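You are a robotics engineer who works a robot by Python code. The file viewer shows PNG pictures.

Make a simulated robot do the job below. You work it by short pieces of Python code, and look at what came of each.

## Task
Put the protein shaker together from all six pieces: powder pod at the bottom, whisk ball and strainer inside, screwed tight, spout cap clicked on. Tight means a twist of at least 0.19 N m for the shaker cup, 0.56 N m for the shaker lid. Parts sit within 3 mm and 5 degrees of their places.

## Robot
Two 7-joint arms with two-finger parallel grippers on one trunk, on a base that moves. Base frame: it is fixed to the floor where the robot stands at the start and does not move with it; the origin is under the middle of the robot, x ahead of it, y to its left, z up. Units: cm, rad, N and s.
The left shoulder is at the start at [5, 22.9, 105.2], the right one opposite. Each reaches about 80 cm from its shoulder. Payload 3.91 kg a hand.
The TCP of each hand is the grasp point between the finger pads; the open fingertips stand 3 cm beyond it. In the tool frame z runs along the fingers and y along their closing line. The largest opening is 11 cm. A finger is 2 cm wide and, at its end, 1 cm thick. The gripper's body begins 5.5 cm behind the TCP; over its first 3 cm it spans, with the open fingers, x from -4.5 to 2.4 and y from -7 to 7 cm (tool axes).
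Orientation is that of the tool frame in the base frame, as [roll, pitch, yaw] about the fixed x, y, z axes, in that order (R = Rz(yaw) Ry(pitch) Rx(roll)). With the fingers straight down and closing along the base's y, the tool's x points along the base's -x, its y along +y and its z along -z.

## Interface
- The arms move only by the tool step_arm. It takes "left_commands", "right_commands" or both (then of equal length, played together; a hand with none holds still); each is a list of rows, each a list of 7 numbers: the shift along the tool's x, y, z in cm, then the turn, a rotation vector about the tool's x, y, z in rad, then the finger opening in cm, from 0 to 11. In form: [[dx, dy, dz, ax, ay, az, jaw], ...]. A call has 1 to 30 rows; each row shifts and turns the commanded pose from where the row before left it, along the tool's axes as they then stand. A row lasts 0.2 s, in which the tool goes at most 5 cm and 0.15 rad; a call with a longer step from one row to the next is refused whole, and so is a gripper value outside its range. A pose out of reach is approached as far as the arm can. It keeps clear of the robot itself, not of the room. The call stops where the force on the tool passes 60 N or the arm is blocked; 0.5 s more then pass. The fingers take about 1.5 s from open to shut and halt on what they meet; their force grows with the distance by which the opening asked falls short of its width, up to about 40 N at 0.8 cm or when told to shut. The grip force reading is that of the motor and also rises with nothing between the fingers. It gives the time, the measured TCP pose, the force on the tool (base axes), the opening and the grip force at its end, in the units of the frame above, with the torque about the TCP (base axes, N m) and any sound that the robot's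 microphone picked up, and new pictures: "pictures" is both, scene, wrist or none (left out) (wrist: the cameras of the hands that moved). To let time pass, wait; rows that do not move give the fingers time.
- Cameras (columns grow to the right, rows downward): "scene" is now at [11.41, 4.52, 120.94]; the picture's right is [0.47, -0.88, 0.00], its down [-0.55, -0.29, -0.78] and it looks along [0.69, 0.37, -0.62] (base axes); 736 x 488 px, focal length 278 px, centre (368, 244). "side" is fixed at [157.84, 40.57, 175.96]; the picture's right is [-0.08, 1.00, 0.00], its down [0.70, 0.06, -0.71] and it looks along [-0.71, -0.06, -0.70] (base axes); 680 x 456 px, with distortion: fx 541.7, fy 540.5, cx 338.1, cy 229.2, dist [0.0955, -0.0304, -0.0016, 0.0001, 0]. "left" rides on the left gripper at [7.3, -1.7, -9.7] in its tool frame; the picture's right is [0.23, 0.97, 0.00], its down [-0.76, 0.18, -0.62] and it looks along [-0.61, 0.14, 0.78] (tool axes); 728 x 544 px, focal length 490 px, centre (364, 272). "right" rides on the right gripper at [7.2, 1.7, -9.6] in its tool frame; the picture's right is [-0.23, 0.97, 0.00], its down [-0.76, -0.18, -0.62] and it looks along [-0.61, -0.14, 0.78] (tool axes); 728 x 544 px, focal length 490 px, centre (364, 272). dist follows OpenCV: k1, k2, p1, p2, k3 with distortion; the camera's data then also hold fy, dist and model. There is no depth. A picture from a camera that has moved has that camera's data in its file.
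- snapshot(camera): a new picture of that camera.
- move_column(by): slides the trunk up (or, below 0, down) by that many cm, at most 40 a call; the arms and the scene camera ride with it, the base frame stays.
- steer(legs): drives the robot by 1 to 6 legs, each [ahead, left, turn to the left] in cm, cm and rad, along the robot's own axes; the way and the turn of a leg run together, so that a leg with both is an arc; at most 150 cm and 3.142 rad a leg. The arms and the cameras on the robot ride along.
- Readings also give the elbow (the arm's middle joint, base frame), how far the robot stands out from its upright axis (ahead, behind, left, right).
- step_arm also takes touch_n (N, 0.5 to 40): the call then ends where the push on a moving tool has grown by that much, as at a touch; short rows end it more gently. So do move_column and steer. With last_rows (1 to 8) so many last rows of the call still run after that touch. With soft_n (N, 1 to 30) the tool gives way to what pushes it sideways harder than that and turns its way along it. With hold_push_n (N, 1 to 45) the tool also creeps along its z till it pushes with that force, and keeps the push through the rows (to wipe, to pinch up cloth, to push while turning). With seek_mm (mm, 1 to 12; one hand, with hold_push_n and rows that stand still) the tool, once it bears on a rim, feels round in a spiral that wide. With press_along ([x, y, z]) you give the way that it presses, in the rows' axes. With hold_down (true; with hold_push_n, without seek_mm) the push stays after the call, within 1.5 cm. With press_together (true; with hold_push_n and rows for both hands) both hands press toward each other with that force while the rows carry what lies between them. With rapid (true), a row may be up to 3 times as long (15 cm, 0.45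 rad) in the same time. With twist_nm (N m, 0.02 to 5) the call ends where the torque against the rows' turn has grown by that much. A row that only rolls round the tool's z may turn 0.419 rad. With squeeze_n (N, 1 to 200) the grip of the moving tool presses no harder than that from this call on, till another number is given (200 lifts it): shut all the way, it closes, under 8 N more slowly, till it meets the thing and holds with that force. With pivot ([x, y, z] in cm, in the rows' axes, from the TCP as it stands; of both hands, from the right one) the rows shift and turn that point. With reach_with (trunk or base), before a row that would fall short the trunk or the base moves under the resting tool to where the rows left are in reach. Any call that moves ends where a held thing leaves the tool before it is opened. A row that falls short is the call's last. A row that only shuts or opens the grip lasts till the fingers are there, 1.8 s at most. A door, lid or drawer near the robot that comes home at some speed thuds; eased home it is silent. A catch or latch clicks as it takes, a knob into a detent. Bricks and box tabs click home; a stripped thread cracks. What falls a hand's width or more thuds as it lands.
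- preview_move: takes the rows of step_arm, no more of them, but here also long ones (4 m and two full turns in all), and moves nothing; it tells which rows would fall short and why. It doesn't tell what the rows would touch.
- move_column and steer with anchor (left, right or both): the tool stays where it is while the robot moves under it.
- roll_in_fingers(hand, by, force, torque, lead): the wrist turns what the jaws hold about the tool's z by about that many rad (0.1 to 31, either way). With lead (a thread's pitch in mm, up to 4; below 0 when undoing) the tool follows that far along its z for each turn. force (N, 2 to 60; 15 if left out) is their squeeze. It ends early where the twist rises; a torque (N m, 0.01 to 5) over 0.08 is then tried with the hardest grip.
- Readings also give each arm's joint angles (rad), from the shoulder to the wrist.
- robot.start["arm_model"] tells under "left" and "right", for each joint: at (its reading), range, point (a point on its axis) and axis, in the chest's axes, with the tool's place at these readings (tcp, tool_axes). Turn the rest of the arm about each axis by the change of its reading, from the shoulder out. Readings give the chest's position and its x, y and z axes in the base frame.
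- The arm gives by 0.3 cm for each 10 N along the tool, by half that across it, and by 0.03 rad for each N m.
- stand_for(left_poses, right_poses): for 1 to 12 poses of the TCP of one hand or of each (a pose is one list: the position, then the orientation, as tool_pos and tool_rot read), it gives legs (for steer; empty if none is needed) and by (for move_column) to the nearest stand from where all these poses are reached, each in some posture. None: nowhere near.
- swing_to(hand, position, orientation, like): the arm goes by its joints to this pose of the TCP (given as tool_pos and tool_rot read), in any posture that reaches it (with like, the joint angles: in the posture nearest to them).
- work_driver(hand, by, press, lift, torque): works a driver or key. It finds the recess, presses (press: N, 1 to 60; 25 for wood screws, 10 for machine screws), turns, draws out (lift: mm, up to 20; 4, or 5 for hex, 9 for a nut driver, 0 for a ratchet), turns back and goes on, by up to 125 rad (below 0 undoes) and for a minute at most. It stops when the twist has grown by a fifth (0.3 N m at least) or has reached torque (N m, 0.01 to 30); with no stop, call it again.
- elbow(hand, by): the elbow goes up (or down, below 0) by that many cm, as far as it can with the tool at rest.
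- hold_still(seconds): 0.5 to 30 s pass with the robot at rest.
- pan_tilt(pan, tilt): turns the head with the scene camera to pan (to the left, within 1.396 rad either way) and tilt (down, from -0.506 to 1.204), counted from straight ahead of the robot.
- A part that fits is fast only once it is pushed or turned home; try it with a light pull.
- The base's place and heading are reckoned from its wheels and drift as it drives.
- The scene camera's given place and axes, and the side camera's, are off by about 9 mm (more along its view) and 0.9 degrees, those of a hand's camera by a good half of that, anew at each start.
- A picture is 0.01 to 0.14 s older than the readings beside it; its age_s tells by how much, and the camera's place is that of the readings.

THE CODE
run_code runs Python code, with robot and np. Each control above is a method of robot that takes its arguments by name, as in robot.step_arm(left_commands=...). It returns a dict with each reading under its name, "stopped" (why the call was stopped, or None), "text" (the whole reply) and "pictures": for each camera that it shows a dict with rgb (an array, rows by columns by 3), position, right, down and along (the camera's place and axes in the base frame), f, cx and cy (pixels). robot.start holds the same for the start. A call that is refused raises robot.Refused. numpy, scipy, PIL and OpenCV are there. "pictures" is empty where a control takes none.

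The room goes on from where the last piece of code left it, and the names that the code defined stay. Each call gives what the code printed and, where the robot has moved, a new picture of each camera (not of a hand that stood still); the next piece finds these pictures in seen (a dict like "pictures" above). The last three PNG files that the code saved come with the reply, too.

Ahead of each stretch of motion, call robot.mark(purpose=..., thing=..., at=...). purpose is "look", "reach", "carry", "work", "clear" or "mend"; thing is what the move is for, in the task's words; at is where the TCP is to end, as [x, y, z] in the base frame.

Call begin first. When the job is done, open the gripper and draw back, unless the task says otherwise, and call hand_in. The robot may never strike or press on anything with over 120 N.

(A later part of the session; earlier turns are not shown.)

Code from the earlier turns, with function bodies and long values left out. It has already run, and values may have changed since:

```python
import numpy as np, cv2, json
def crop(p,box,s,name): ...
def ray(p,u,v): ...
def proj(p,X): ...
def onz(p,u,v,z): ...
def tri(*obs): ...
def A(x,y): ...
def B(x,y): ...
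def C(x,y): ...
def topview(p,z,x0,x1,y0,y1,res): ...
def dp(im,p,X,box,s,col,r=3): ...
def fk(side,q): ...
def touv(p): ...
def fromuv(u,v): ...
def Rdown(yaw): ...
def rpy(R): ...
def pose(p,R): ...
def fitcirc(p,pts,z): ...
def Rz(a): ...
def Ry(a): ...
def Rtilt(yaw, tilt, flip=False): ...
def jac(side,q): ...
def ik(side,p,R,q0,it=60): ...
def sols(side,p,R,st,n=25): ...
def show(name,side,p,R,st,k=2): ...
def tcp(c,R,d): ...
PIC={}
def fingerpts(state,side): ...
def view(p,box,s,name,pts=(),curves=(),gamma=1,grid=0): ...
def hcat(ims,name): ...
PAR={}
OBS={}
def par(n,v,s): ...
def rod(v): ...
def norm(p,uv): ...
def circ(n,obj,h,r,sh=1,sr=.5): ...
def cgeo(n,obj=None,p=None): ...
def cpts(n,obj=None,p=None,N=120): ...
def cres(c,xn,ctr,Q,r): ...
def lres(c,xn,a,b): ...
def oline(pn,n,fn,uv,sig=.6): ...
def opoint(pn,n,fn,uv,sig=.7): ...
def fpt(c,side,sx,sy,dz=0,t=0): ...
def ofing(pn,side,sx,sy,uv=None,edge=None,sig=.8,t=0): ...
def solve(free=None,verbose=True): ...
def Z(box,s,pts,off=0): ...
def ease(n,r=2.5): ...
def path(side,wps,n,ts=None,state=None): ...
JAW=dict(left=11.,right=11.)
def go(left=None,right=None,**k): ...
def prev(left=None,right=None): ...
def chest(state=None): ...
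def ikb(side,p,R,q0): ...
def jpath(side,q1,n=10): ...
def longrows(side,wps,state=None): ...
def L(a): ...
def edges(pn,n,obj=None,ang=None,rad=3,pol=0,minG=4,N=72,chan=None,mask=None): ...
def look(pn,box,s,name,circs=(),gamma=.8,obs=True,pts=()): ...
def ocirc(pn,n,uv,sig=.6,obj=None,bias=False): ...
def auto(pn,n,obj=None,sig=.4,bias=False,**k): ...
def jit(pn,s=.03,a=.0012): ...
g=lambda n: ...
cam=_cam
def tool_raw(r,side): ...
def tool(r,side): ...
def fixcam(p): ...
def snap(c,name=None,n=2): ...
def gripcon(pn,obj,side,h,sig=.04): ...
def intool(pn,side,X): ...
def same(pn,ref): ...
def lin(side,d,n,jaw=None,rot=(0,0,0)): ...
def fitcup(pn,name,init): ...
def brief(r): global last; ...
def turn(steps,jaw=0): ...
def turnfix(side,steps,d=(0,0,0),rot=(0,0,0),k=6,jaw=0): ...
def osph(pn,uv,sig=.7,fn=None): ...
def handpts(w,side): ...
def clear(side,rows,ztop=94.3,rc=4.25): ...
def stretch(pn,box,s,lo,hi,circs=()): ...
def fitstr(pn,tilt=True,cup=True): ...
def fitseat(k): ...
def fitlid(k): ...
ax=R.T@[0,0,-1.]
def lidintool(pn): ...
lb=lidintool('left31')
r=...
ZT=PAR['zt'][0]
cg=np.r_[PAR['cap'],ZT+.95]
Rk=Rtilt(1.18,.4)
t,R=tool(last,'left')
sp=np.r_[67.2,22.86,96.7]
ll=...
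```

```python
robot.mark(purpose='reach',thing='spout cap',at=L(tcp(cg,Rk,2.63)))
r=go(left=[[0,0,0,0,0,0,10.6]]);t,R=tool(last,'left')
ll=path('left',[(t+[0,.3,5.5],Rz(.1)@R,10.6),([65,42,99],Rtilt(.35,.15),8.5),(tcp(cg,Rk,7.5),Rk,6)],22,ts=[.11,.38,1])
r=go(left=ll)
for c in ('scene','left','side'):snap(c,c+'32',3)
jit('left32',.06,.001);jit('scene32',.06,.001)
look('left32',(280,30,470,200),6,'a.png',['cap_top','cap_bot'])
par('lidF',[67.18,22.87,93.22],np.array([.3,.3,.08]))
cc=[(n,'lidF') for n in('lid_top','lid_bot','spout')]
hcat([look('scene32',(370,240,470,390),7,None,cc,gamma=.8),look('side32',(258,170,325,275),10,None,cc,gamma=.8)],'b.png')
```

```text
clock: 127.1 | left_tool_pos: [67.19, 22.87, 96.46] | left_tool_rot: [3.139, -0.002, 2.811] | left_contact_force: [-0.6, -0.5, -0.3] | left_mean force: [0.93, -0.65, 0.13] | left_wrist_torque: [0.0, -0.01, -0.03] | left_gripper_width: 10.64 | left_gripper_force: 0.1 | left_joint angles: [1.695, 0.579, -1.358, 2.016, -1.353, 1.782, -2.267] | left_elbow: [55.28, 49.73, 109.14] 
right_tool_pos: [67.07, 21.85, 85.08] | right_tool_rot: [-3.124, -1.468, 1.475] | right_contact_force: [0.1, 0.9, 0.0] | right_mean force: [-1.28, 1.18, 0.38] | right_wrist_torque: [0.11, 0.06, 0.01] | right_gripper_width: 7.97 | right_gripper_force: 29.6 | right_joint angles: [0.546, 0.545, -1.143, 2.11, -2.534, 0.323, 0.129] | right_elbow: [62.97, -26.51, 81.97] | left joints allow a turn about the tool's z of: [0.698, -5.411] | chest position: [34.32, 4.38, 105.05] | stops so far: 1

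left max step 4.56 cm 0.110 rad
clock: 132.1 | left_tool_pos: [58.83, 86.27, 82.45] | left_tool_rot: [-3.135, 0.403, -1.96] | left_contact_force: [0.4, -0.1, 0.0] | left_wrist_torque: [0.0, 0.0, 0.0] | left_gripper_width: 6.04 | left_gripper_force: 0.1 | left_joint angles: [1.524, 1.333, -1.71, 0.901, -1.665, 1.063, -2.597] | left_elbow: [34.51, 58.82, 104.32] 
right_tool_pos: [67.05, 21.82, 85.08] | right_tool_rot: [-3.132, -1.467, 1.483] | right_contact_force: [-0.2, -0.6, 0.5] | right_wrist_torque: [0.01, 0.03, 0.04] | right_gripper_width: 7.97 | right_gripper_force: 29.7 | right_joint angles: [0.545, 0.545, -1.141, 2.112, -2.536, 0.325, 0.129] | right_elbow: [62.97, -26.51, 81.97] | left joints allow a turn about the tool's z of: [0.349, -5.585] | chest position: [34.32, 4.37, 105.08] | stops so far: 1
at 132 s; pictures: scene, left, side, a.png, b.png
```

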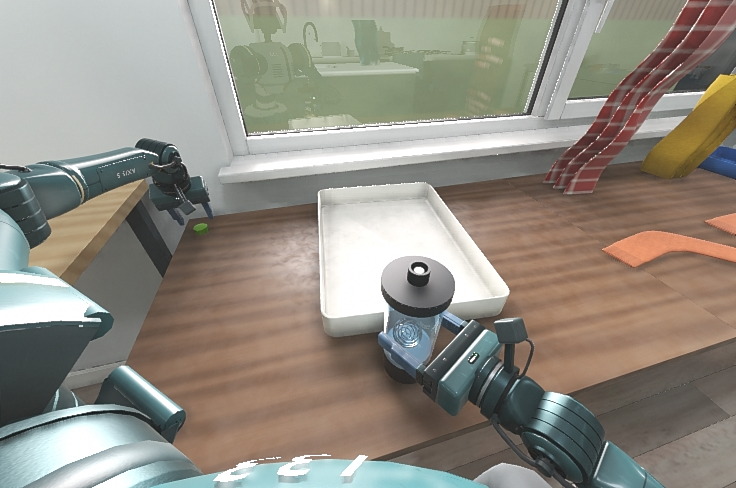

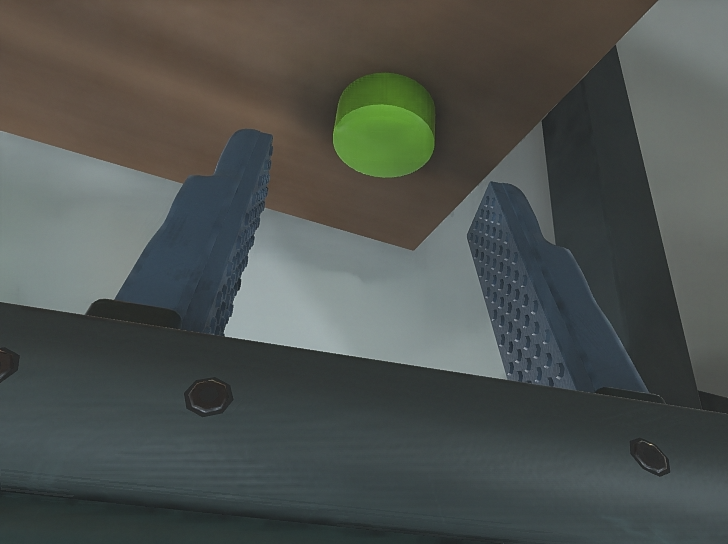

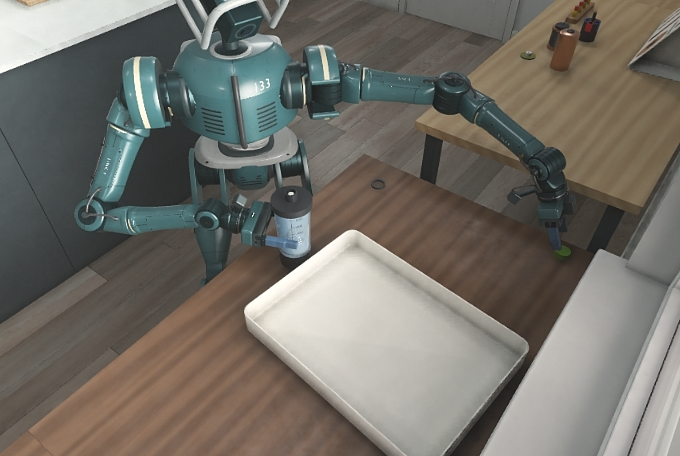

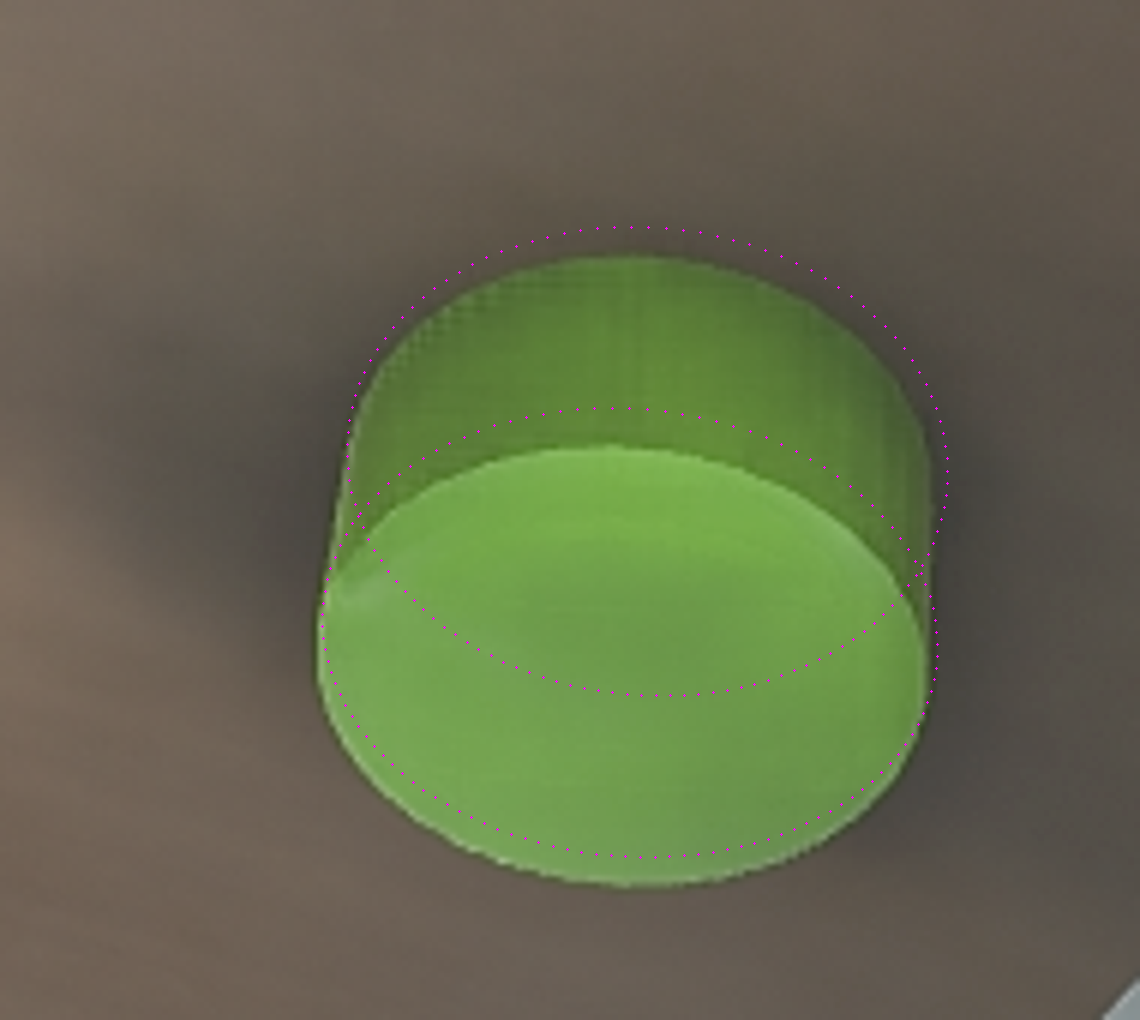

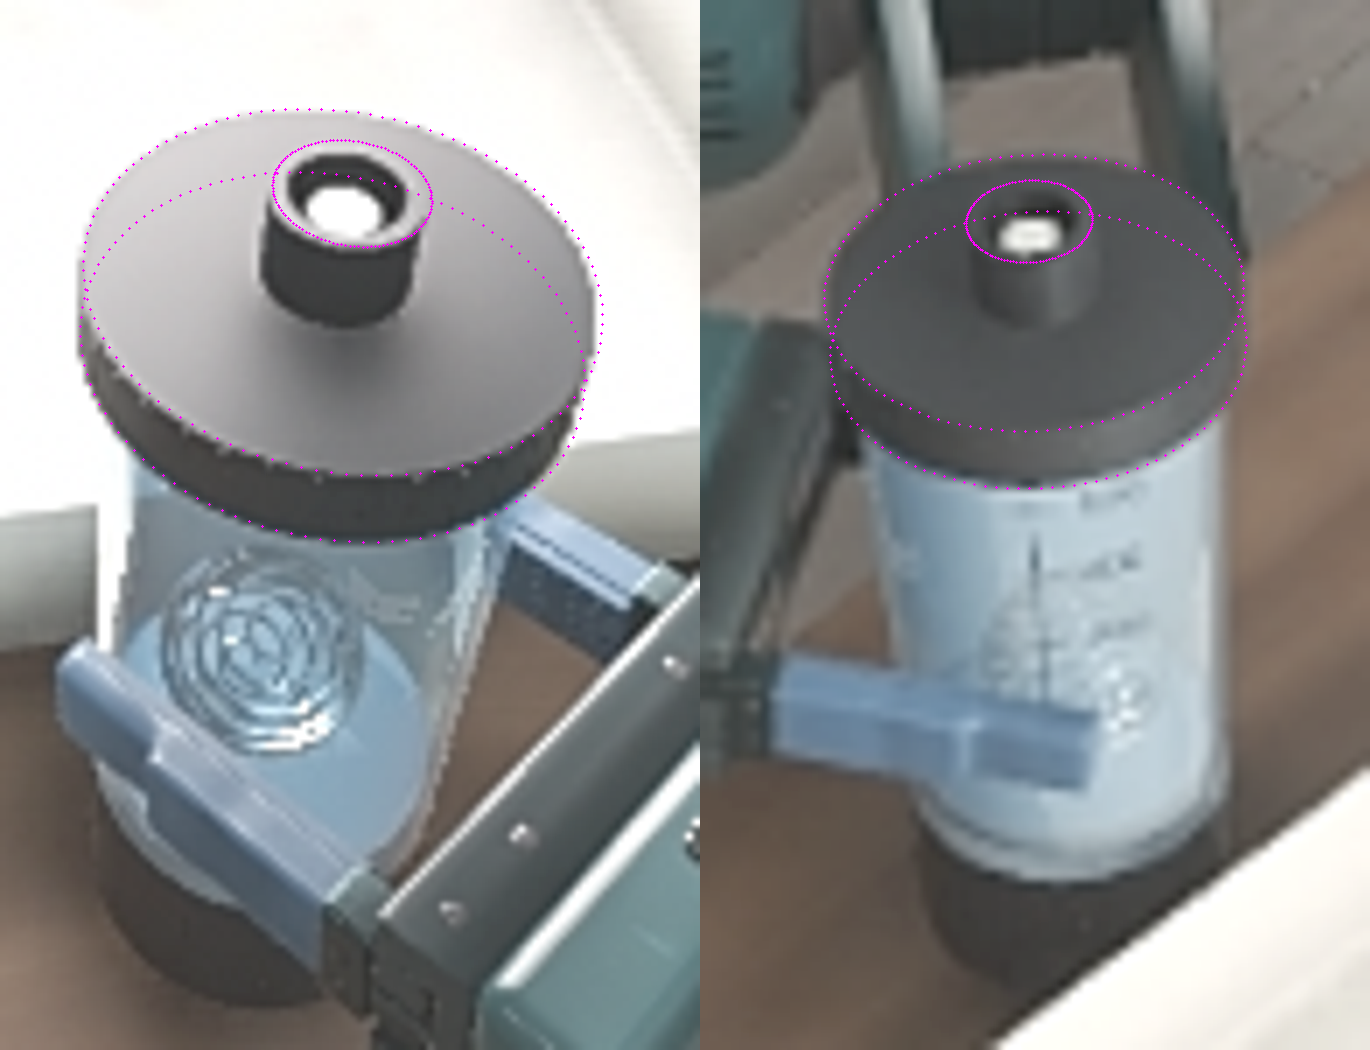

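```python
for k in('tc','ts','lidH','lid2@left','strH'):PAR.pop(k,None)
b=(280,30)
ocirc('left32','cap_top',Z(b,6,[(317,650),(610,444),(929,680),(640,887),(400,515),(830,520),(410,815),(850,810)]),sig=.4)
ocirc('left32','cap_bot',Z(b,6,[(630,254),(480,290),(790,292),(385,365),(895,378)]),sig=.5)
for it in range(2):
    print(auto('scene32','lid_top','lidF',pol=1,ang=(85,275),rad=2,bias=True),auto('scene32','spout_in','lidF',pol=1,rad=1.5,bias=True),auto('scene32','lid_bot','lidF',pol=1,ang=(-60,60),rad=2),auto('side32','lid_bot','lidF',pol=1,ang=(-55,55),rad=1.5))
    solve(['lidF'],False)
solve(verbose=('cap','lidF','zt','j_left32','j_scene32'))
ZT=PAR['zt'][0];cg=np.r_[PAR['cap'],ZT+.98]-PAR['j_left32'][:3]
r=go(left=path('left',[(tcp(cg,Rk,2.63),Rk,5.2)],6))
snap('left','left33',3);jit('left33',.08,.001)
for it in range(3):
    print(auto('left33','cap_top',pol=-1,rad=8-2*it,chan=[-.5,1,-.5],minG=3),auto('left33','cap_bot',pol=-1,rad=8-2*it,chan=[-.5,1,-.5],minG=3,ang=(-65,65)))
    solve(['j_left33'],False)
solve(verbose=('cap','zt','j_left33'))
print(intool('left33','left',np.r_[PAR['cap'],PAR['zt'][0]+.98]))
look('left33',(250,90,510,330),4.5,'a.png',['cap_top','cap_bot'])
```

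```text
39 54 25 23
39 57 25 23
cost 273.5500118534214
zt [74.931] +- [0.046]
cap [59.622 88.959] +- [0.041 0.057]
cap_top [1.502 1.773] +- [0.039 0.009]
cap_bot [-0.001  1.775] +- [0.01  0.028]
j_left32 [-0.007 -0.114 -0.056 -0.     0.    -0.   ] +- [0.044 0.057 0.053 0.001 0.001 0.001]
j_scene32 [ 0.004 -0.023  0.    -0.     0.    -0.   ] +- [0.056 0.054 0.056 0.001 0.001 0.001]
lidF [67.128 22.873 93.225] +- [0.07  0.067 0.056]
big: [(('left1', 'eleft-11'), 1.1), (('right1', 'fright1-1'), 1.1), (('right1', 'eright1-1'), 1.9), (('right1', 'fright-1-1'), 0.9), (('right1', 'eright-1-1'), 1.8), (('right1', 'fright-11'), 1.1), (('right1', 'eright-11'), 1.4), (('scene1', 'lid_bot'), 0.9), (('scene0', 'lid_bot'), 1.0), (('left1', 'cup_fl'), 1.0), (('right3', 'pod_pow'), 0.9), (('right4', 'pod_pow'), 0.9), (('right3', 'pod_neck'), 1.5), (('right3', 'pod_sh'), 1.4), (('left5', 'cup_top'), 1.2), (('left5', 'cup_in'), 2.7), (('left5', 'cup_flin'), 0.9), (('right7', 'cup_bot'), 1.0), (('left15', 'cup_top'), 1.1), (('left26', 'lid_top'), 1.0)]
left max step 1.10 cm 0.002 rad
clock: 133.7 | left_tool_pos: [59.13, 88.06, 78.33] | left_tool_rot: [3.139, 0.397, -1.965] | left_contact_force: [1.2, 0.3, -0.3] | left_wrist_torque: [-0.03, -0.03, -0.01] | left_gripper_width: 5.23 | left_gripper_force: 0.0 | left_joint angles: [1.386, 1.213, -1.702, 0.668, -1.532, 0.965, -2.723] | left_elbow: [37.92, 58.42, 102.42] 
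right_tool_pos: [67.05, 21.82, 85.08] | right_tool_rot: [-3.135, -1.466, 1.484] | right_contact_force: [-0.2, 0.1, 0.1] | right_wrist_torque: [0.0, 0.02, -0.02] | right_gripper_width: 7.97 | right_gripper_force: 29.7 | right_joint angles: [0.545, 0.545, -1.141, 2.112, -2.536, 0.325, 0.129] | right_elbow: [62.97, -26.51, 81.97] | left joints allow a turn about the tool's z of: [0.175, -5.585] | chest position: [34.31, 4.37, 105.08] | stops so far: 1

70 27
71 27
71 27
cost 278.70324061588246
zt [74.935] +- [0.045]
cap [59.613 88.977] +- [0.037 0.05 ]
cap_top [1.5   1.775] +- [0.02  0.008]
cap_bot [-0.001  1.772] +- [0.01  0.016]
j_left33 [ 0.033 -0.069 -0.055 -0.     0.    -0.   ] +- [0.04  0.048 0.042 0.001 0.001 0.001]
big: [(('left1', 'eleft-11'), 1.2), (('right1', 'fright1-1'), 1.1), (('right1', 'eright1-1'), 1.9), (('right1', 'fright-1-1'), 0.9), (('right1', 'eright-1-1'), 1.8), (('right1', 'fright-11'), 1.1), (('right1', 'eright-11'), 1.4), (('scene1', 'lid_bot'), 0.9), (('scene0', 'lid_bot'), 1.0), (('left1', 'cup_fl'), 1.0), (('right3', 'pod_pow'), 0.9), (('right4', 'pod_pow'), 0.9), (('right3', 'pod_neck'), 1.5), (('right3', 'pod_sh'), 1.4), (('left5', 'cup_top'), 1.2), (('left5', 'cup_in'), 2.7), (('left5', 'cup_flin'), 0.8), (('right7', 'cup_bot'), 1.0), (('left15', 'cup_top'), 1.1), (('left26', 'lid_top'), 1.0)]
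[-0.137 -0.028  2.598]
at 134 s; pictures: scene, left, side, a.png
```

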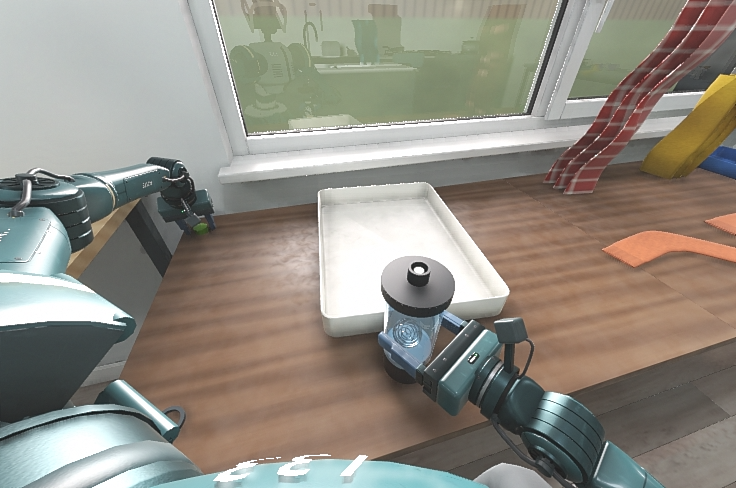

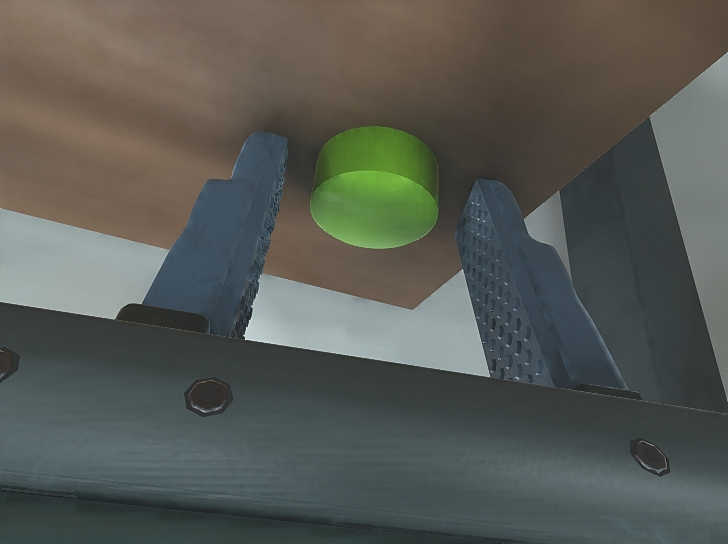

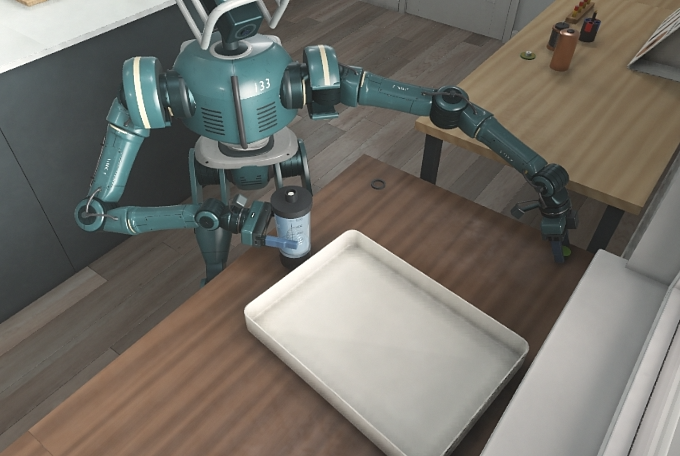

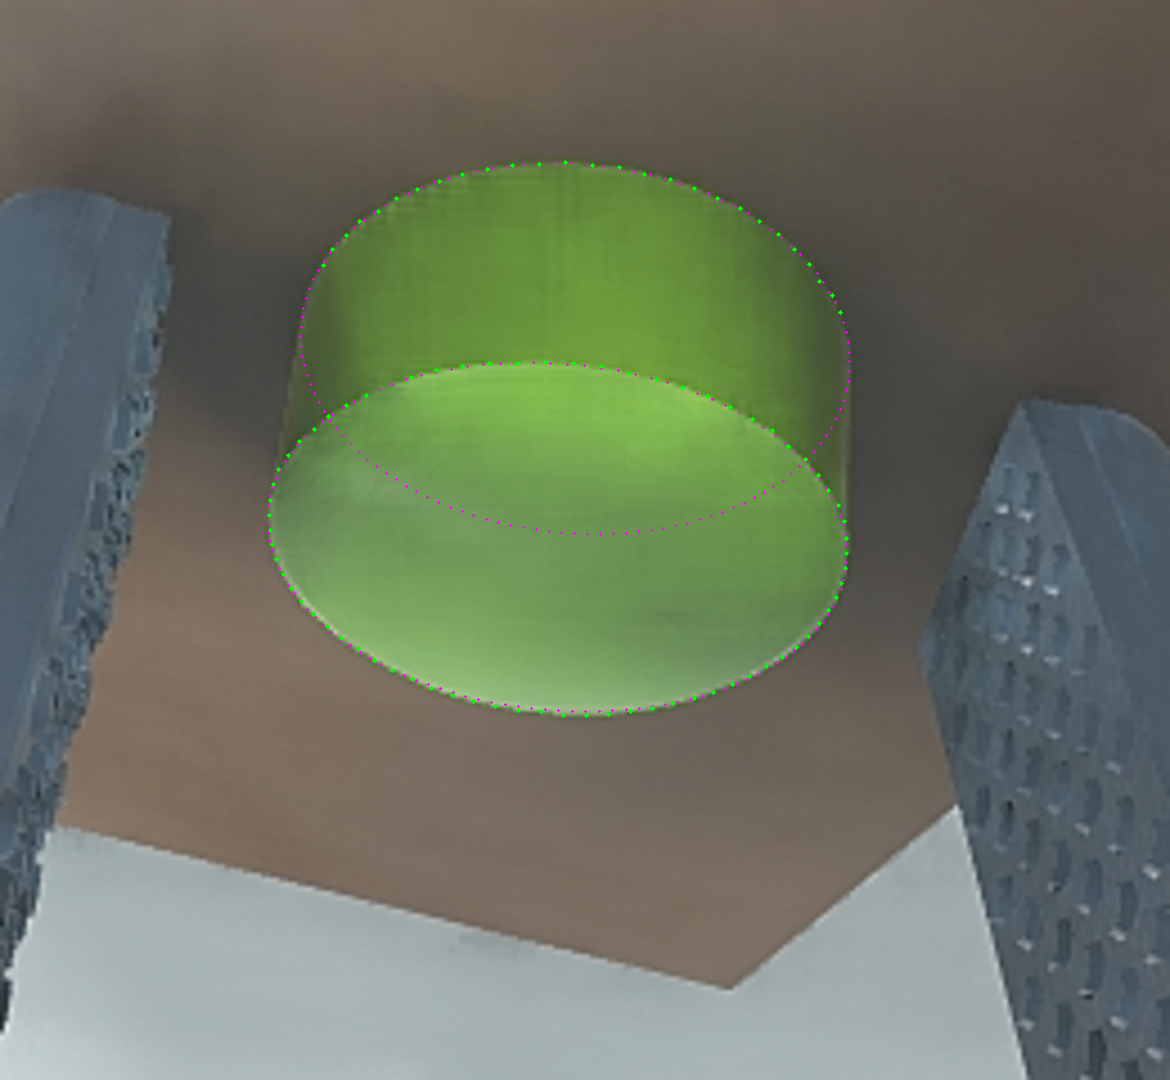

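```python
kb=intool('left33','left',cgeo('cap_bot')[0]);t,R=tool(last,'left');kax=R.T@[0,0,-1.]
r=go(left=[[0,0,0,0,0,0,0]],squeeze_n=28);assert 3.1<r['left_gripper_width']<3.7
snap('left','left34',3)
def capintool(pn,init):
    rv=np.cross([0,0,1],kax);rv*=np.arcsin(np.linalg.norm(rv))/np.linalg.norm(rv)
    par('cap@left',[*init,rv[0],rv[1]],np.array([.3,.3,.3,.03,.03]))
    for it in range(3):
        auto(pn,'cap_top','cap@left',pol=-1,rad=7-2*it,chan=[-.5,1,-.5],minG=3,ang=[(-65,65),(110,250)]);auto(pn,'cap_bot','cap@left',pol=-1,rad=7-2*it,chan=[-.5,1,-.5],minG=3,ang=(-60,60))
        solve(['cap@left'],False)
    print(pn,PAR['cap@left'],'was',init,rv[:2],[(len(o[2]),o[0](cam(pn)).std().round(2)) for k,o in OBS.items() if k[0]==pn])
    for kk in [kk for kk in OBS if kk[0]==pn]:OBS.pop(kk)
    return PAR['cap@left'][:3].copy()
kb=capintool('left34',kb)
sp=np.array([67.16,22.87,96.97]);t,R=tool(last,'left');R2=Rz(-1.38)@R;goal=sp+[0,0,.9]-R2@kb
robot.mark(purpose='carry',thing='spout cap',at=L(goal-[0,0,2]))
ll=path('left',[(t+[-.4,-1.5,3.5],R,0),([62,58,94],Rz(-.6)@R,0),([65.5,30,101.7],Rz(-1.22)@R,0),(goal,R2,0)],23,ts=[.08,.5,.87,1])
prev(ll)
r=go(left=ll)
for c in ('scene','left','side'):snap(c,c+'35',3)
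kb=capintool('left35',kb);t,R=tool(last,'left');print(t+R@kb,R@kax)
look('left35',(220,0,540,280),4,'a.png',[('cap_top','cap@left'),('cap_bot','cap@left')]+[(n,'lidF') for n in('lid_top','spout','spout_base')])
```

```text
clock: 134.8 | left_tool_pos: [59.13, 88.05, 78.33] | left_tool_rot: [3.14, 0.397, -1.965] | left_contact_force: [0.6, 0.5, 0.3] | left_mean force: [-0.17, -0.02, 0.02] | left_wrist_torque: [0.01, -0.03, -0.03] | left_gripper_width: 3.42 | left_gripper_force: 25.9 | left_joint angles: [1.386, 1.215, -1.702, 0.668, -1.532, 0.963, -2.723] | left_elbow: [37.92, 58.42, 102.42] 
right_tool_pos: [67.05, 21.83, 85.08] | right_tool_rot: [-3.13, -1.466, 1.483] | right_contact_force: [0.3, -0.3, -0.7] | right_mean force: [0.15, -0.51, -0.15] | right_wrist_torque: [0.04, 0.02, 0.03] | right_gripper_width: 7.97 | right_gripper_force: 30.0 | right_joint angles: [0.545, 0.545, -1.141, 2.112, -2.536, 0.325, 0.129] | right_elbow: [62.97, -26.51, 81.97] | left joints allow a turn about the tool's z of: [0.175, -5.585] | chest position: [34.32, 4.37, 105.08] | stops so far: 1

left34 [0.218 0.006 3.491 0.003 0.393] was [ 0.242 -0.03   3.503] [0.002 0.397] [(53, np.float64(0.39)), (25, np.float64(0.13))]
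left max step 4.09 cm 0.079 rad
every row is in reach
clock: 139.9 | left_tool_pos: [66.21, 23.04, 101.01] | left_tool_rot: [-3.14, 0.4, 2.942] | left_contact_force: [0.2, 0.4, 0.1] | left_wrist_torque: [-0.01, -0.02, 0.03] | left_gripper_width: 3.42 | left_gripper_force: 26.3 | left_joint angles: [1.932, 0.757, -1.41, 2.276, -1.457, 1.518, -2.044] | left_elbow: [49.49, 53.15, 113.8] 
right_tool_pos: [67.05, 21.84, 85.08] | right_tool_rot: [-3.13, -1.467, 1.48] | right_contact_force: [-0.9, 1.0, 0.5] | right_wrist_torque: [0.05, 0.1, -0.02] | right_gripper_width: 7.97 | right_gripper_force: 29.7 | right_joint angles: [0.545, 0.543, -1.14, 2.114, -2.536, 0.328, 0.129] | right_elbow: [63.16, -26.68, 81.78] | left joints allow a turn about the tool's z of: [0.873, -5.061] | chest position: [34.34, 4.37, 104.98] | stops so far: 1

left35 [0.194 0.011 3.524 0.013 0.377] was [0.218 0.006 3.491] [0.002 0.397] [(39, np.float64(0.68)), (25, np.float64(0.25))]
[67.332 22.793 97.784] [ 0.002 -0.004 -1.   ]
at 140 s; pictures: scene, left, side, a.png
```

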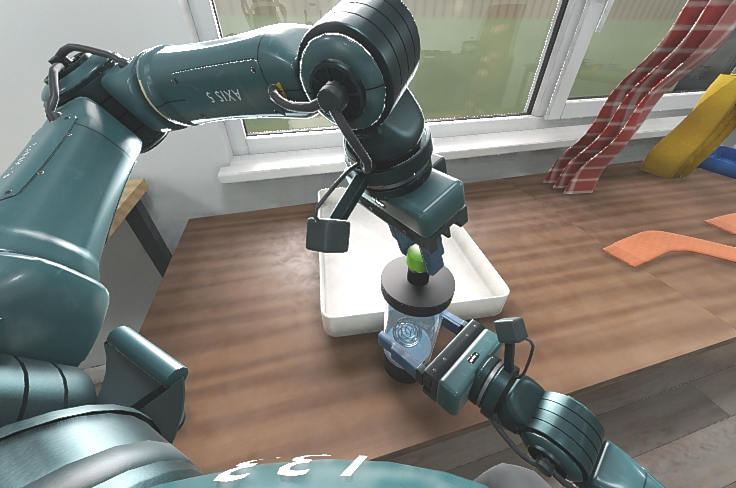

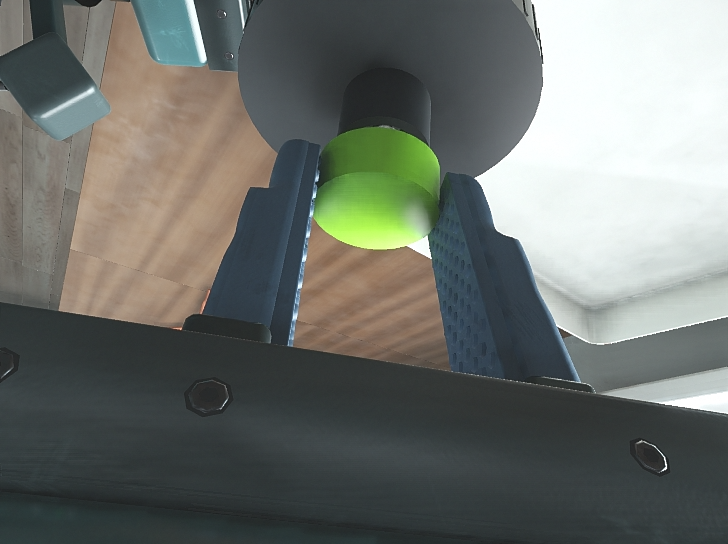

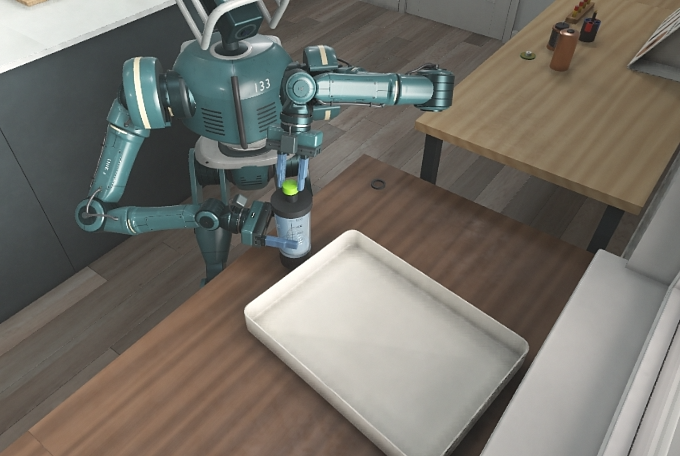

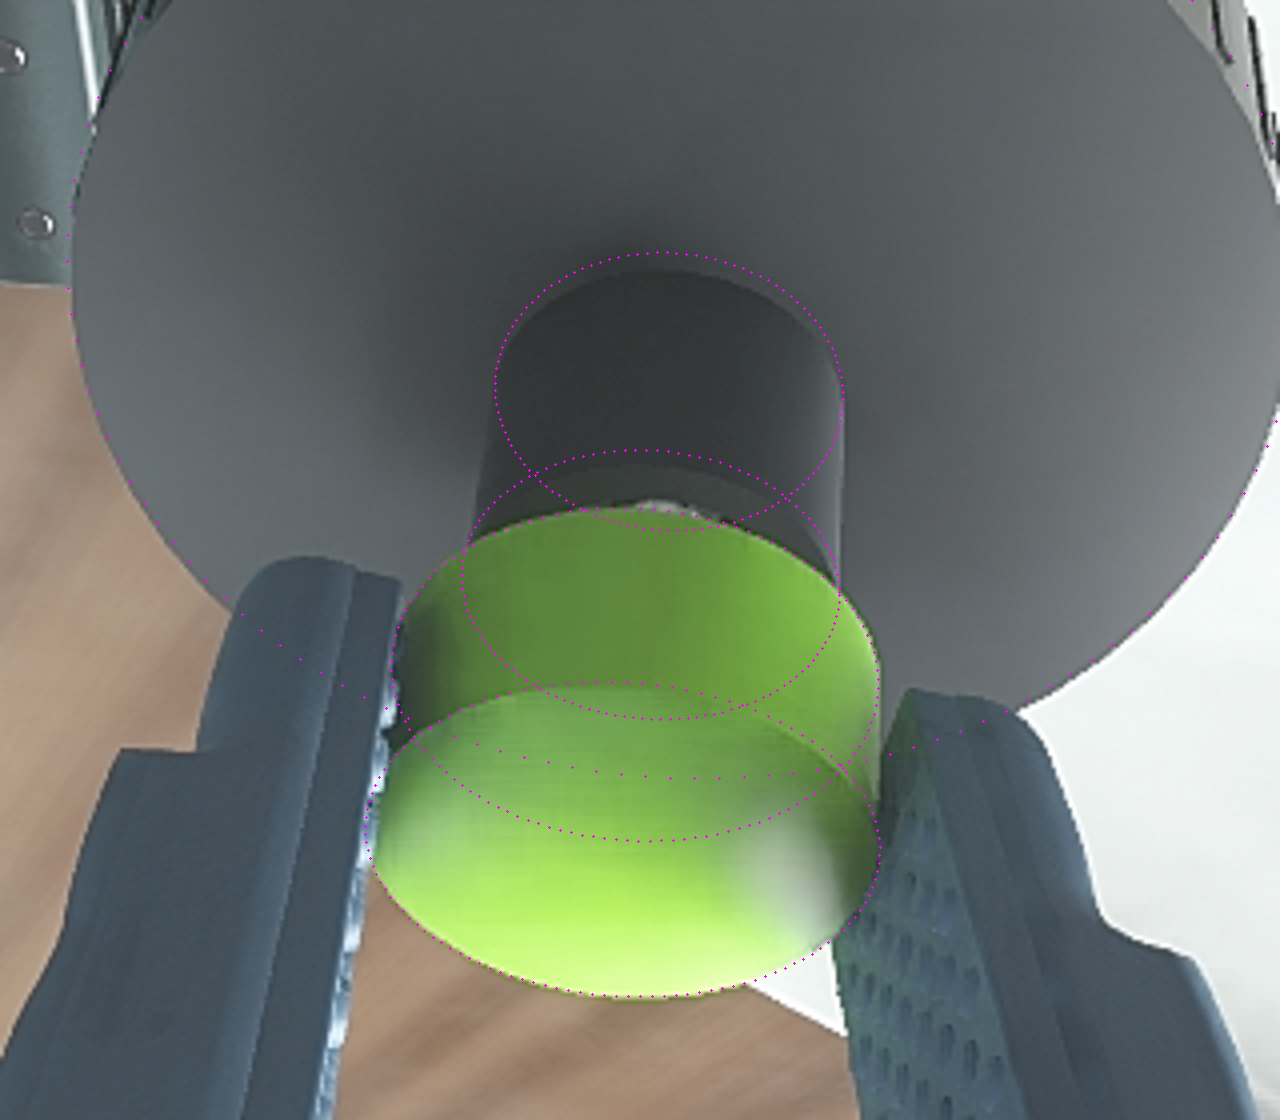

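```python
kb=np.array([.21,.008,3.5]);print(PAR['spout_base'],PAR['lid_top'],PAR['spout'])
circ('spout_base','lid',PAR['lid_top'][0],1.39,.1,.05)
print(auto('left29','spout_base','lid@left',pol=1,rad=4,ang=(-60,60),minG=2));solve(['spout_base'],False);print(PAR['spout_base'])
def fitspout(pn):
    par('tl',PAR['lidF'],np.array([.5,.5,.1]))
    for it in range(3):
        auto(pn,'lid_top','tl',pol=1,rad=4,ang=(80,280),minG=8,mask=lambda u,v:u<268 or u>500);auto(pn,'spout_base','tl',pol=1,rad=6-it,ang=(-70,70),minG=2);auto(pn,'spout','tl',pol=-1,rad=6-it,ang=(-50,50),minG=.8)
        solve(['tl'],False)
    print(pn,PAR['tl'],[(k[1],len(o[2]),o[0](cam(pn)).mean().round(2),o[0](cam(pn)).std().round(2)) for k,o in OBS.items() if k[0]==pn])
    look(pn,(220,0,560,280),4,'a.png',[(n,'tl') for n in('lid_top','spout','spout_base')],gamma=.6)
    for kk in [kk for kk in OBS if kk[0]==pn]:OBS.pop(kk)
fitspout('left35');t,R=tool(last,'left');print(t+R@kb,PAR['tl']+[0,0,PAR['spout'][0]]-(t+R@kb))
par('capH',t+R@kb,.3)
cc=[('cap_top','capH'),('cap_bot','capH'),('spout','tl'),('lid_top','tl')]
hcat([look('scene35',(385,230,455,300),11,None,cc),look('side35',(268,168,318,218),15,None,cc)],'b.png')
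```

```text
[1.7   1.377] [1.736 4.705] [3.752 1.399]
23
[1.722 1.395]
left35 [67.279 22.859 93.215] [('lid_top', 16, np.float64(0.11), np.float64(0.16)), ('spout_base', 29, np.float64(-0.36), np.float64(0.56)), ('spout', 16, np.float64(0.22), np.float64(0.24))]
[67.308 22.794 97.8  ] [-0.028  0.064 -0.833]
at 140 s; pictures: a.png, b.png
```

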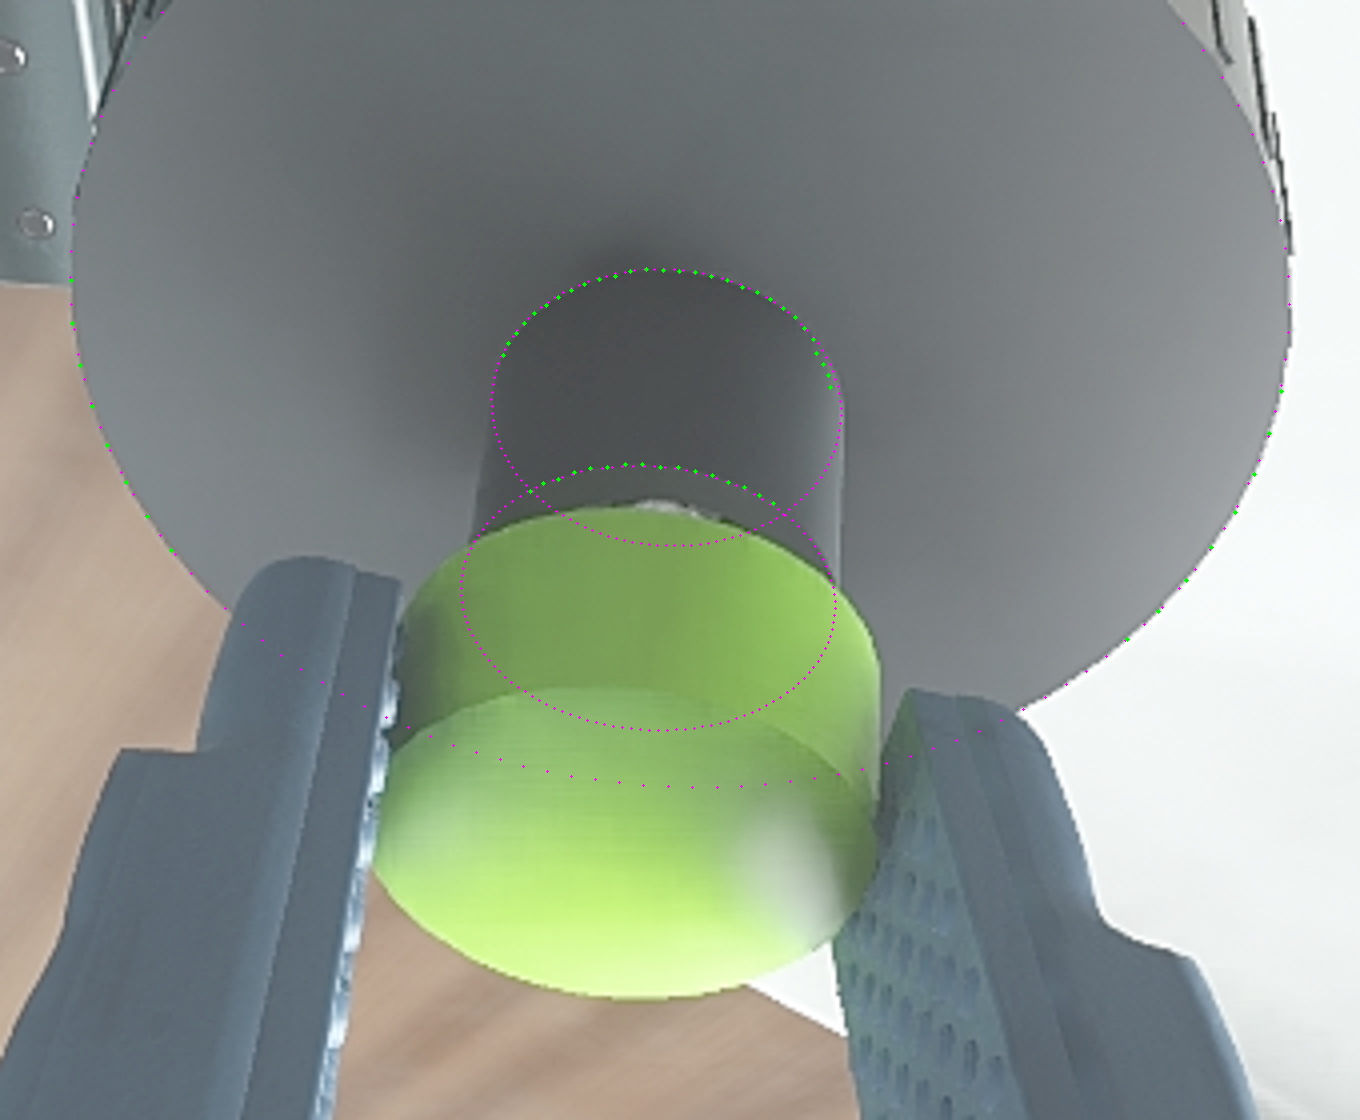

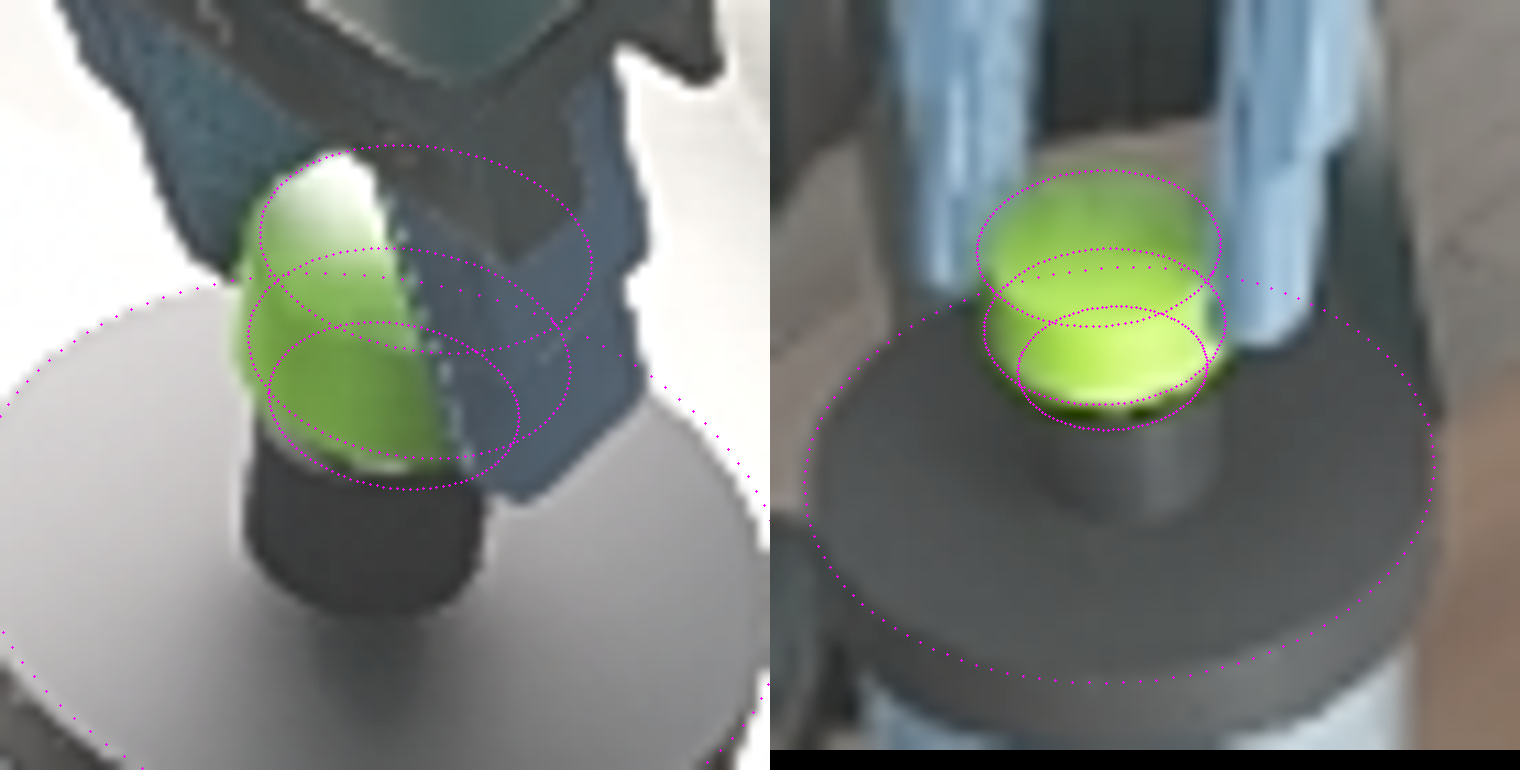

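```python
r=go(left=lin('left',[-.03,.06,-.5],2)+lin('left',[0,0,-1.8],13),touch_n=4)
snap('left','left36',3);kb2=capintool('left36',kb)
t,R=tool(last,'left');print(t+R@kb,R@kax)
def fitspout(pn):
    par('tl',[67.28,22.86,93.22],np.array([.5,.5,.1]))
    for it in range(3):
        auto(pn,'lid_top','tl',pol=1,rad=4,ang=(60,300),minG=8,mask=lambda u,v:u<245 or u>510);auto(pn,'spout_base','tl',pol=1,rad=5-it,ang=(-60,60),minG=2)
        solve(['tl'],False)
    t,R=tool(PIC[pn]['state'],'left')
    print(pn,PAR['tl'],'cap rel spout top',t+R@kb-PAR['tl']-[0,0,PAR['spout'][0]],[(k[1],len(o[2]),o[0](cam(pn)).std().round(2)) for k,o in OBS.items() if k[0]==pn])
    for kk in [kk for kk in OBS if kk[0]==pn]:OBS.pop(kk)
fitspout('left36')
```

```text
clock: 143.3 | left_tool_pos: [66.18, 23.11, 99.18] | left_tool_rot: [-3.14, 0.4, 2.944] | left_contact_force: [0.0, -0.1, 1.0] | left_wrist_torque: [0.0, -0.03, 0.0] | left_gripper_width: 3.42 | left_gripper_force: 25.8 | left_joint angles: [1.895, 0.768, -1.435, 2.307, -1.51, 1.496, -2.028] | left_elbow: [49.98, 52.9, 112.97] 
right_tool_pos: [67.06, 21.84, 85.08] | right_tool_rot: [-3.124, -1.466, 1.475] | right_contact_force: [1.5, -0.3, 0.6] | right_wrist_torque: [0.01, 0.08, -0.03] | right_gripper_width: 7.97 | right_gripper_force: 30.5 | right_joint angles: [0.545, 0.543, -1.14, 2.114, -2.534, 0.328, 0.129] | right_elbow: [63.16, -26.68, 81.78] | left joints allow a turn about the tool's z of: [0.873, -5.061] | chest position: [34.34, 4.36, 104.98] | stops so far: 1 | stopped in row 15 (left hand): the force on the tool changed by as much as was asked; the commanded pose now lies on the row's line, as far along as the tool got

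left36 [0.225 0.003 3.483 0.012 0.39 ] was [0.21  0.008 3.5  ] [0.002 0.397] [(45, np.float64(0.58)), (25, np.float64(0.14))]
[67.278 22.908 95.975] [ 0.002 -0.004 -1.   ]
left36 [67.289 22.891 93.265] cap rel spout top [-0.029  0.045 -1.048] [('lid_top', 21, np.float64(0.82)), ('spout_base', 20, np.float64(0.31))]
at 143 s; pictures: scene, left, side
```

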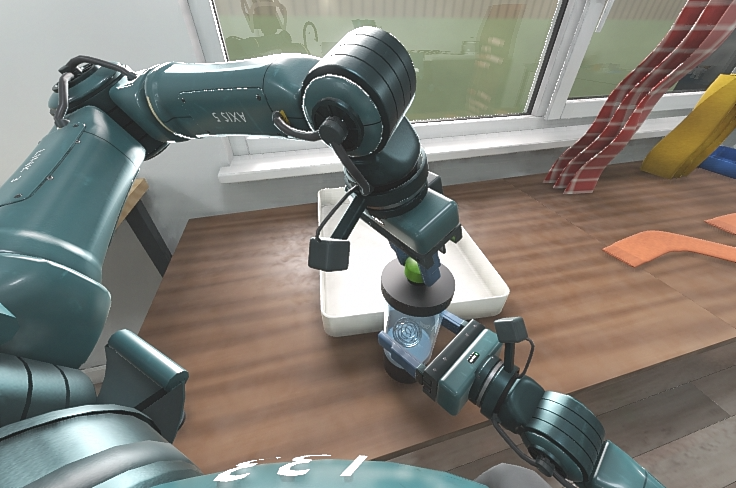

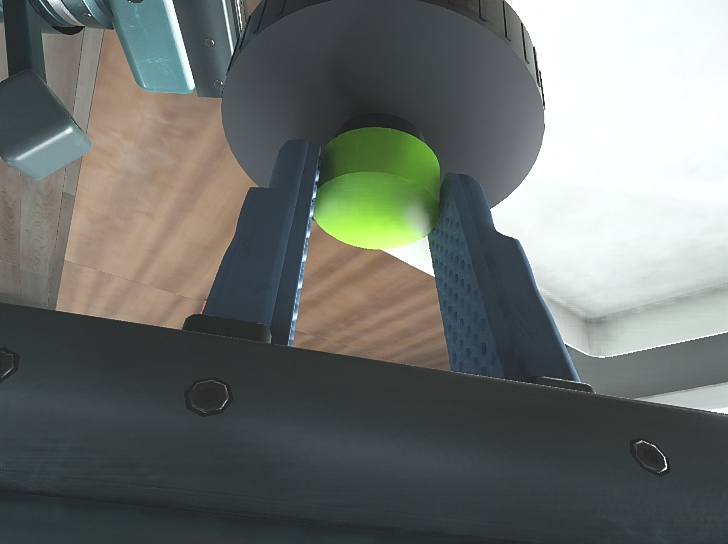

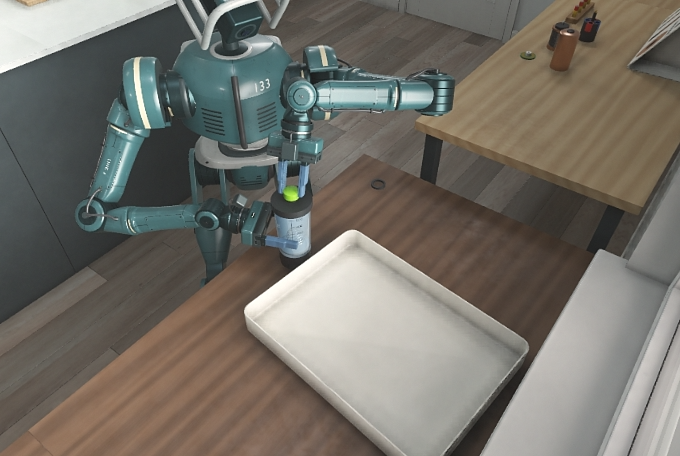

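```python
t,R=tool(last,'left')
robot.mark(purpose='work',thing='spout cap',at=L(t-[0,0,.25]))
r=go(left=[[0,0,0,0,0,0,0]]*8,hold_push_n=20,press_along=L(R.T@[0,0,-1]),squeeze_n=200)
snap('left','left37',3);kb2=capintool('left37',kb);fitspout('left37')
```

```text
clock: 145.0 | left_tool_pos: [66.05, 23.03, 99.06] | left_tool_rot: [3.14, 0.412, 2.94] | left_contact_force: [-1.7, -1.6, 19.7] | left_mean force: [-1.48, -0.91, 16.82] | left_wrist_torque: [-0.09, -0.16, 0.0] | left_gripper_width: 3.41 | left_gripper_force: 40.0 | left_joint angles: [1.888, 0.771, -1.435, 2.318, -1.529, 1.491, -2.023] | left_elbow: [49.65, 53.32, 112.46] 
right_tool_pos: [67.06, 21.84, 85.06] | right_tool_rot: [-3.121, -1.465, 1.47] | right_contact_force: [1.9, 1.1, -1.2] | right_mean force: [1.88, 1.14, -0.06] | right_wrist_torque: [0.02, 0.12, -0.01] | right_gripper_width: 7.97 | right_gripper_force: 29.7 | right_joint angles: [0.545, 0.541, -1.14, 2.11, -2.534, 0.328, 0.129] | right_elbow: [63.24, -26.41, 81.99] | left joints allow a turn about the tool's z of: [0.873, -5.061] | chest position: [34.3, 4.2, 104.95] | heard: snap | stops so far: 1

left37 [0.232 0.003 3.482 0.013 0.401] was [0.21  0.008 3.5  ] [0.002 0.397] [(44, np.float64(0.61)), (25, np.float64(0.17))]
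left37 [67.301 22.86  93.209] cap rel spout top [-0.027  0.002 -1.173] [('lid_top', 21, np.float64(1.04)), ('spout_base', 19, np.float64(0.64))]
at 145 s; pictures: scene, side
```

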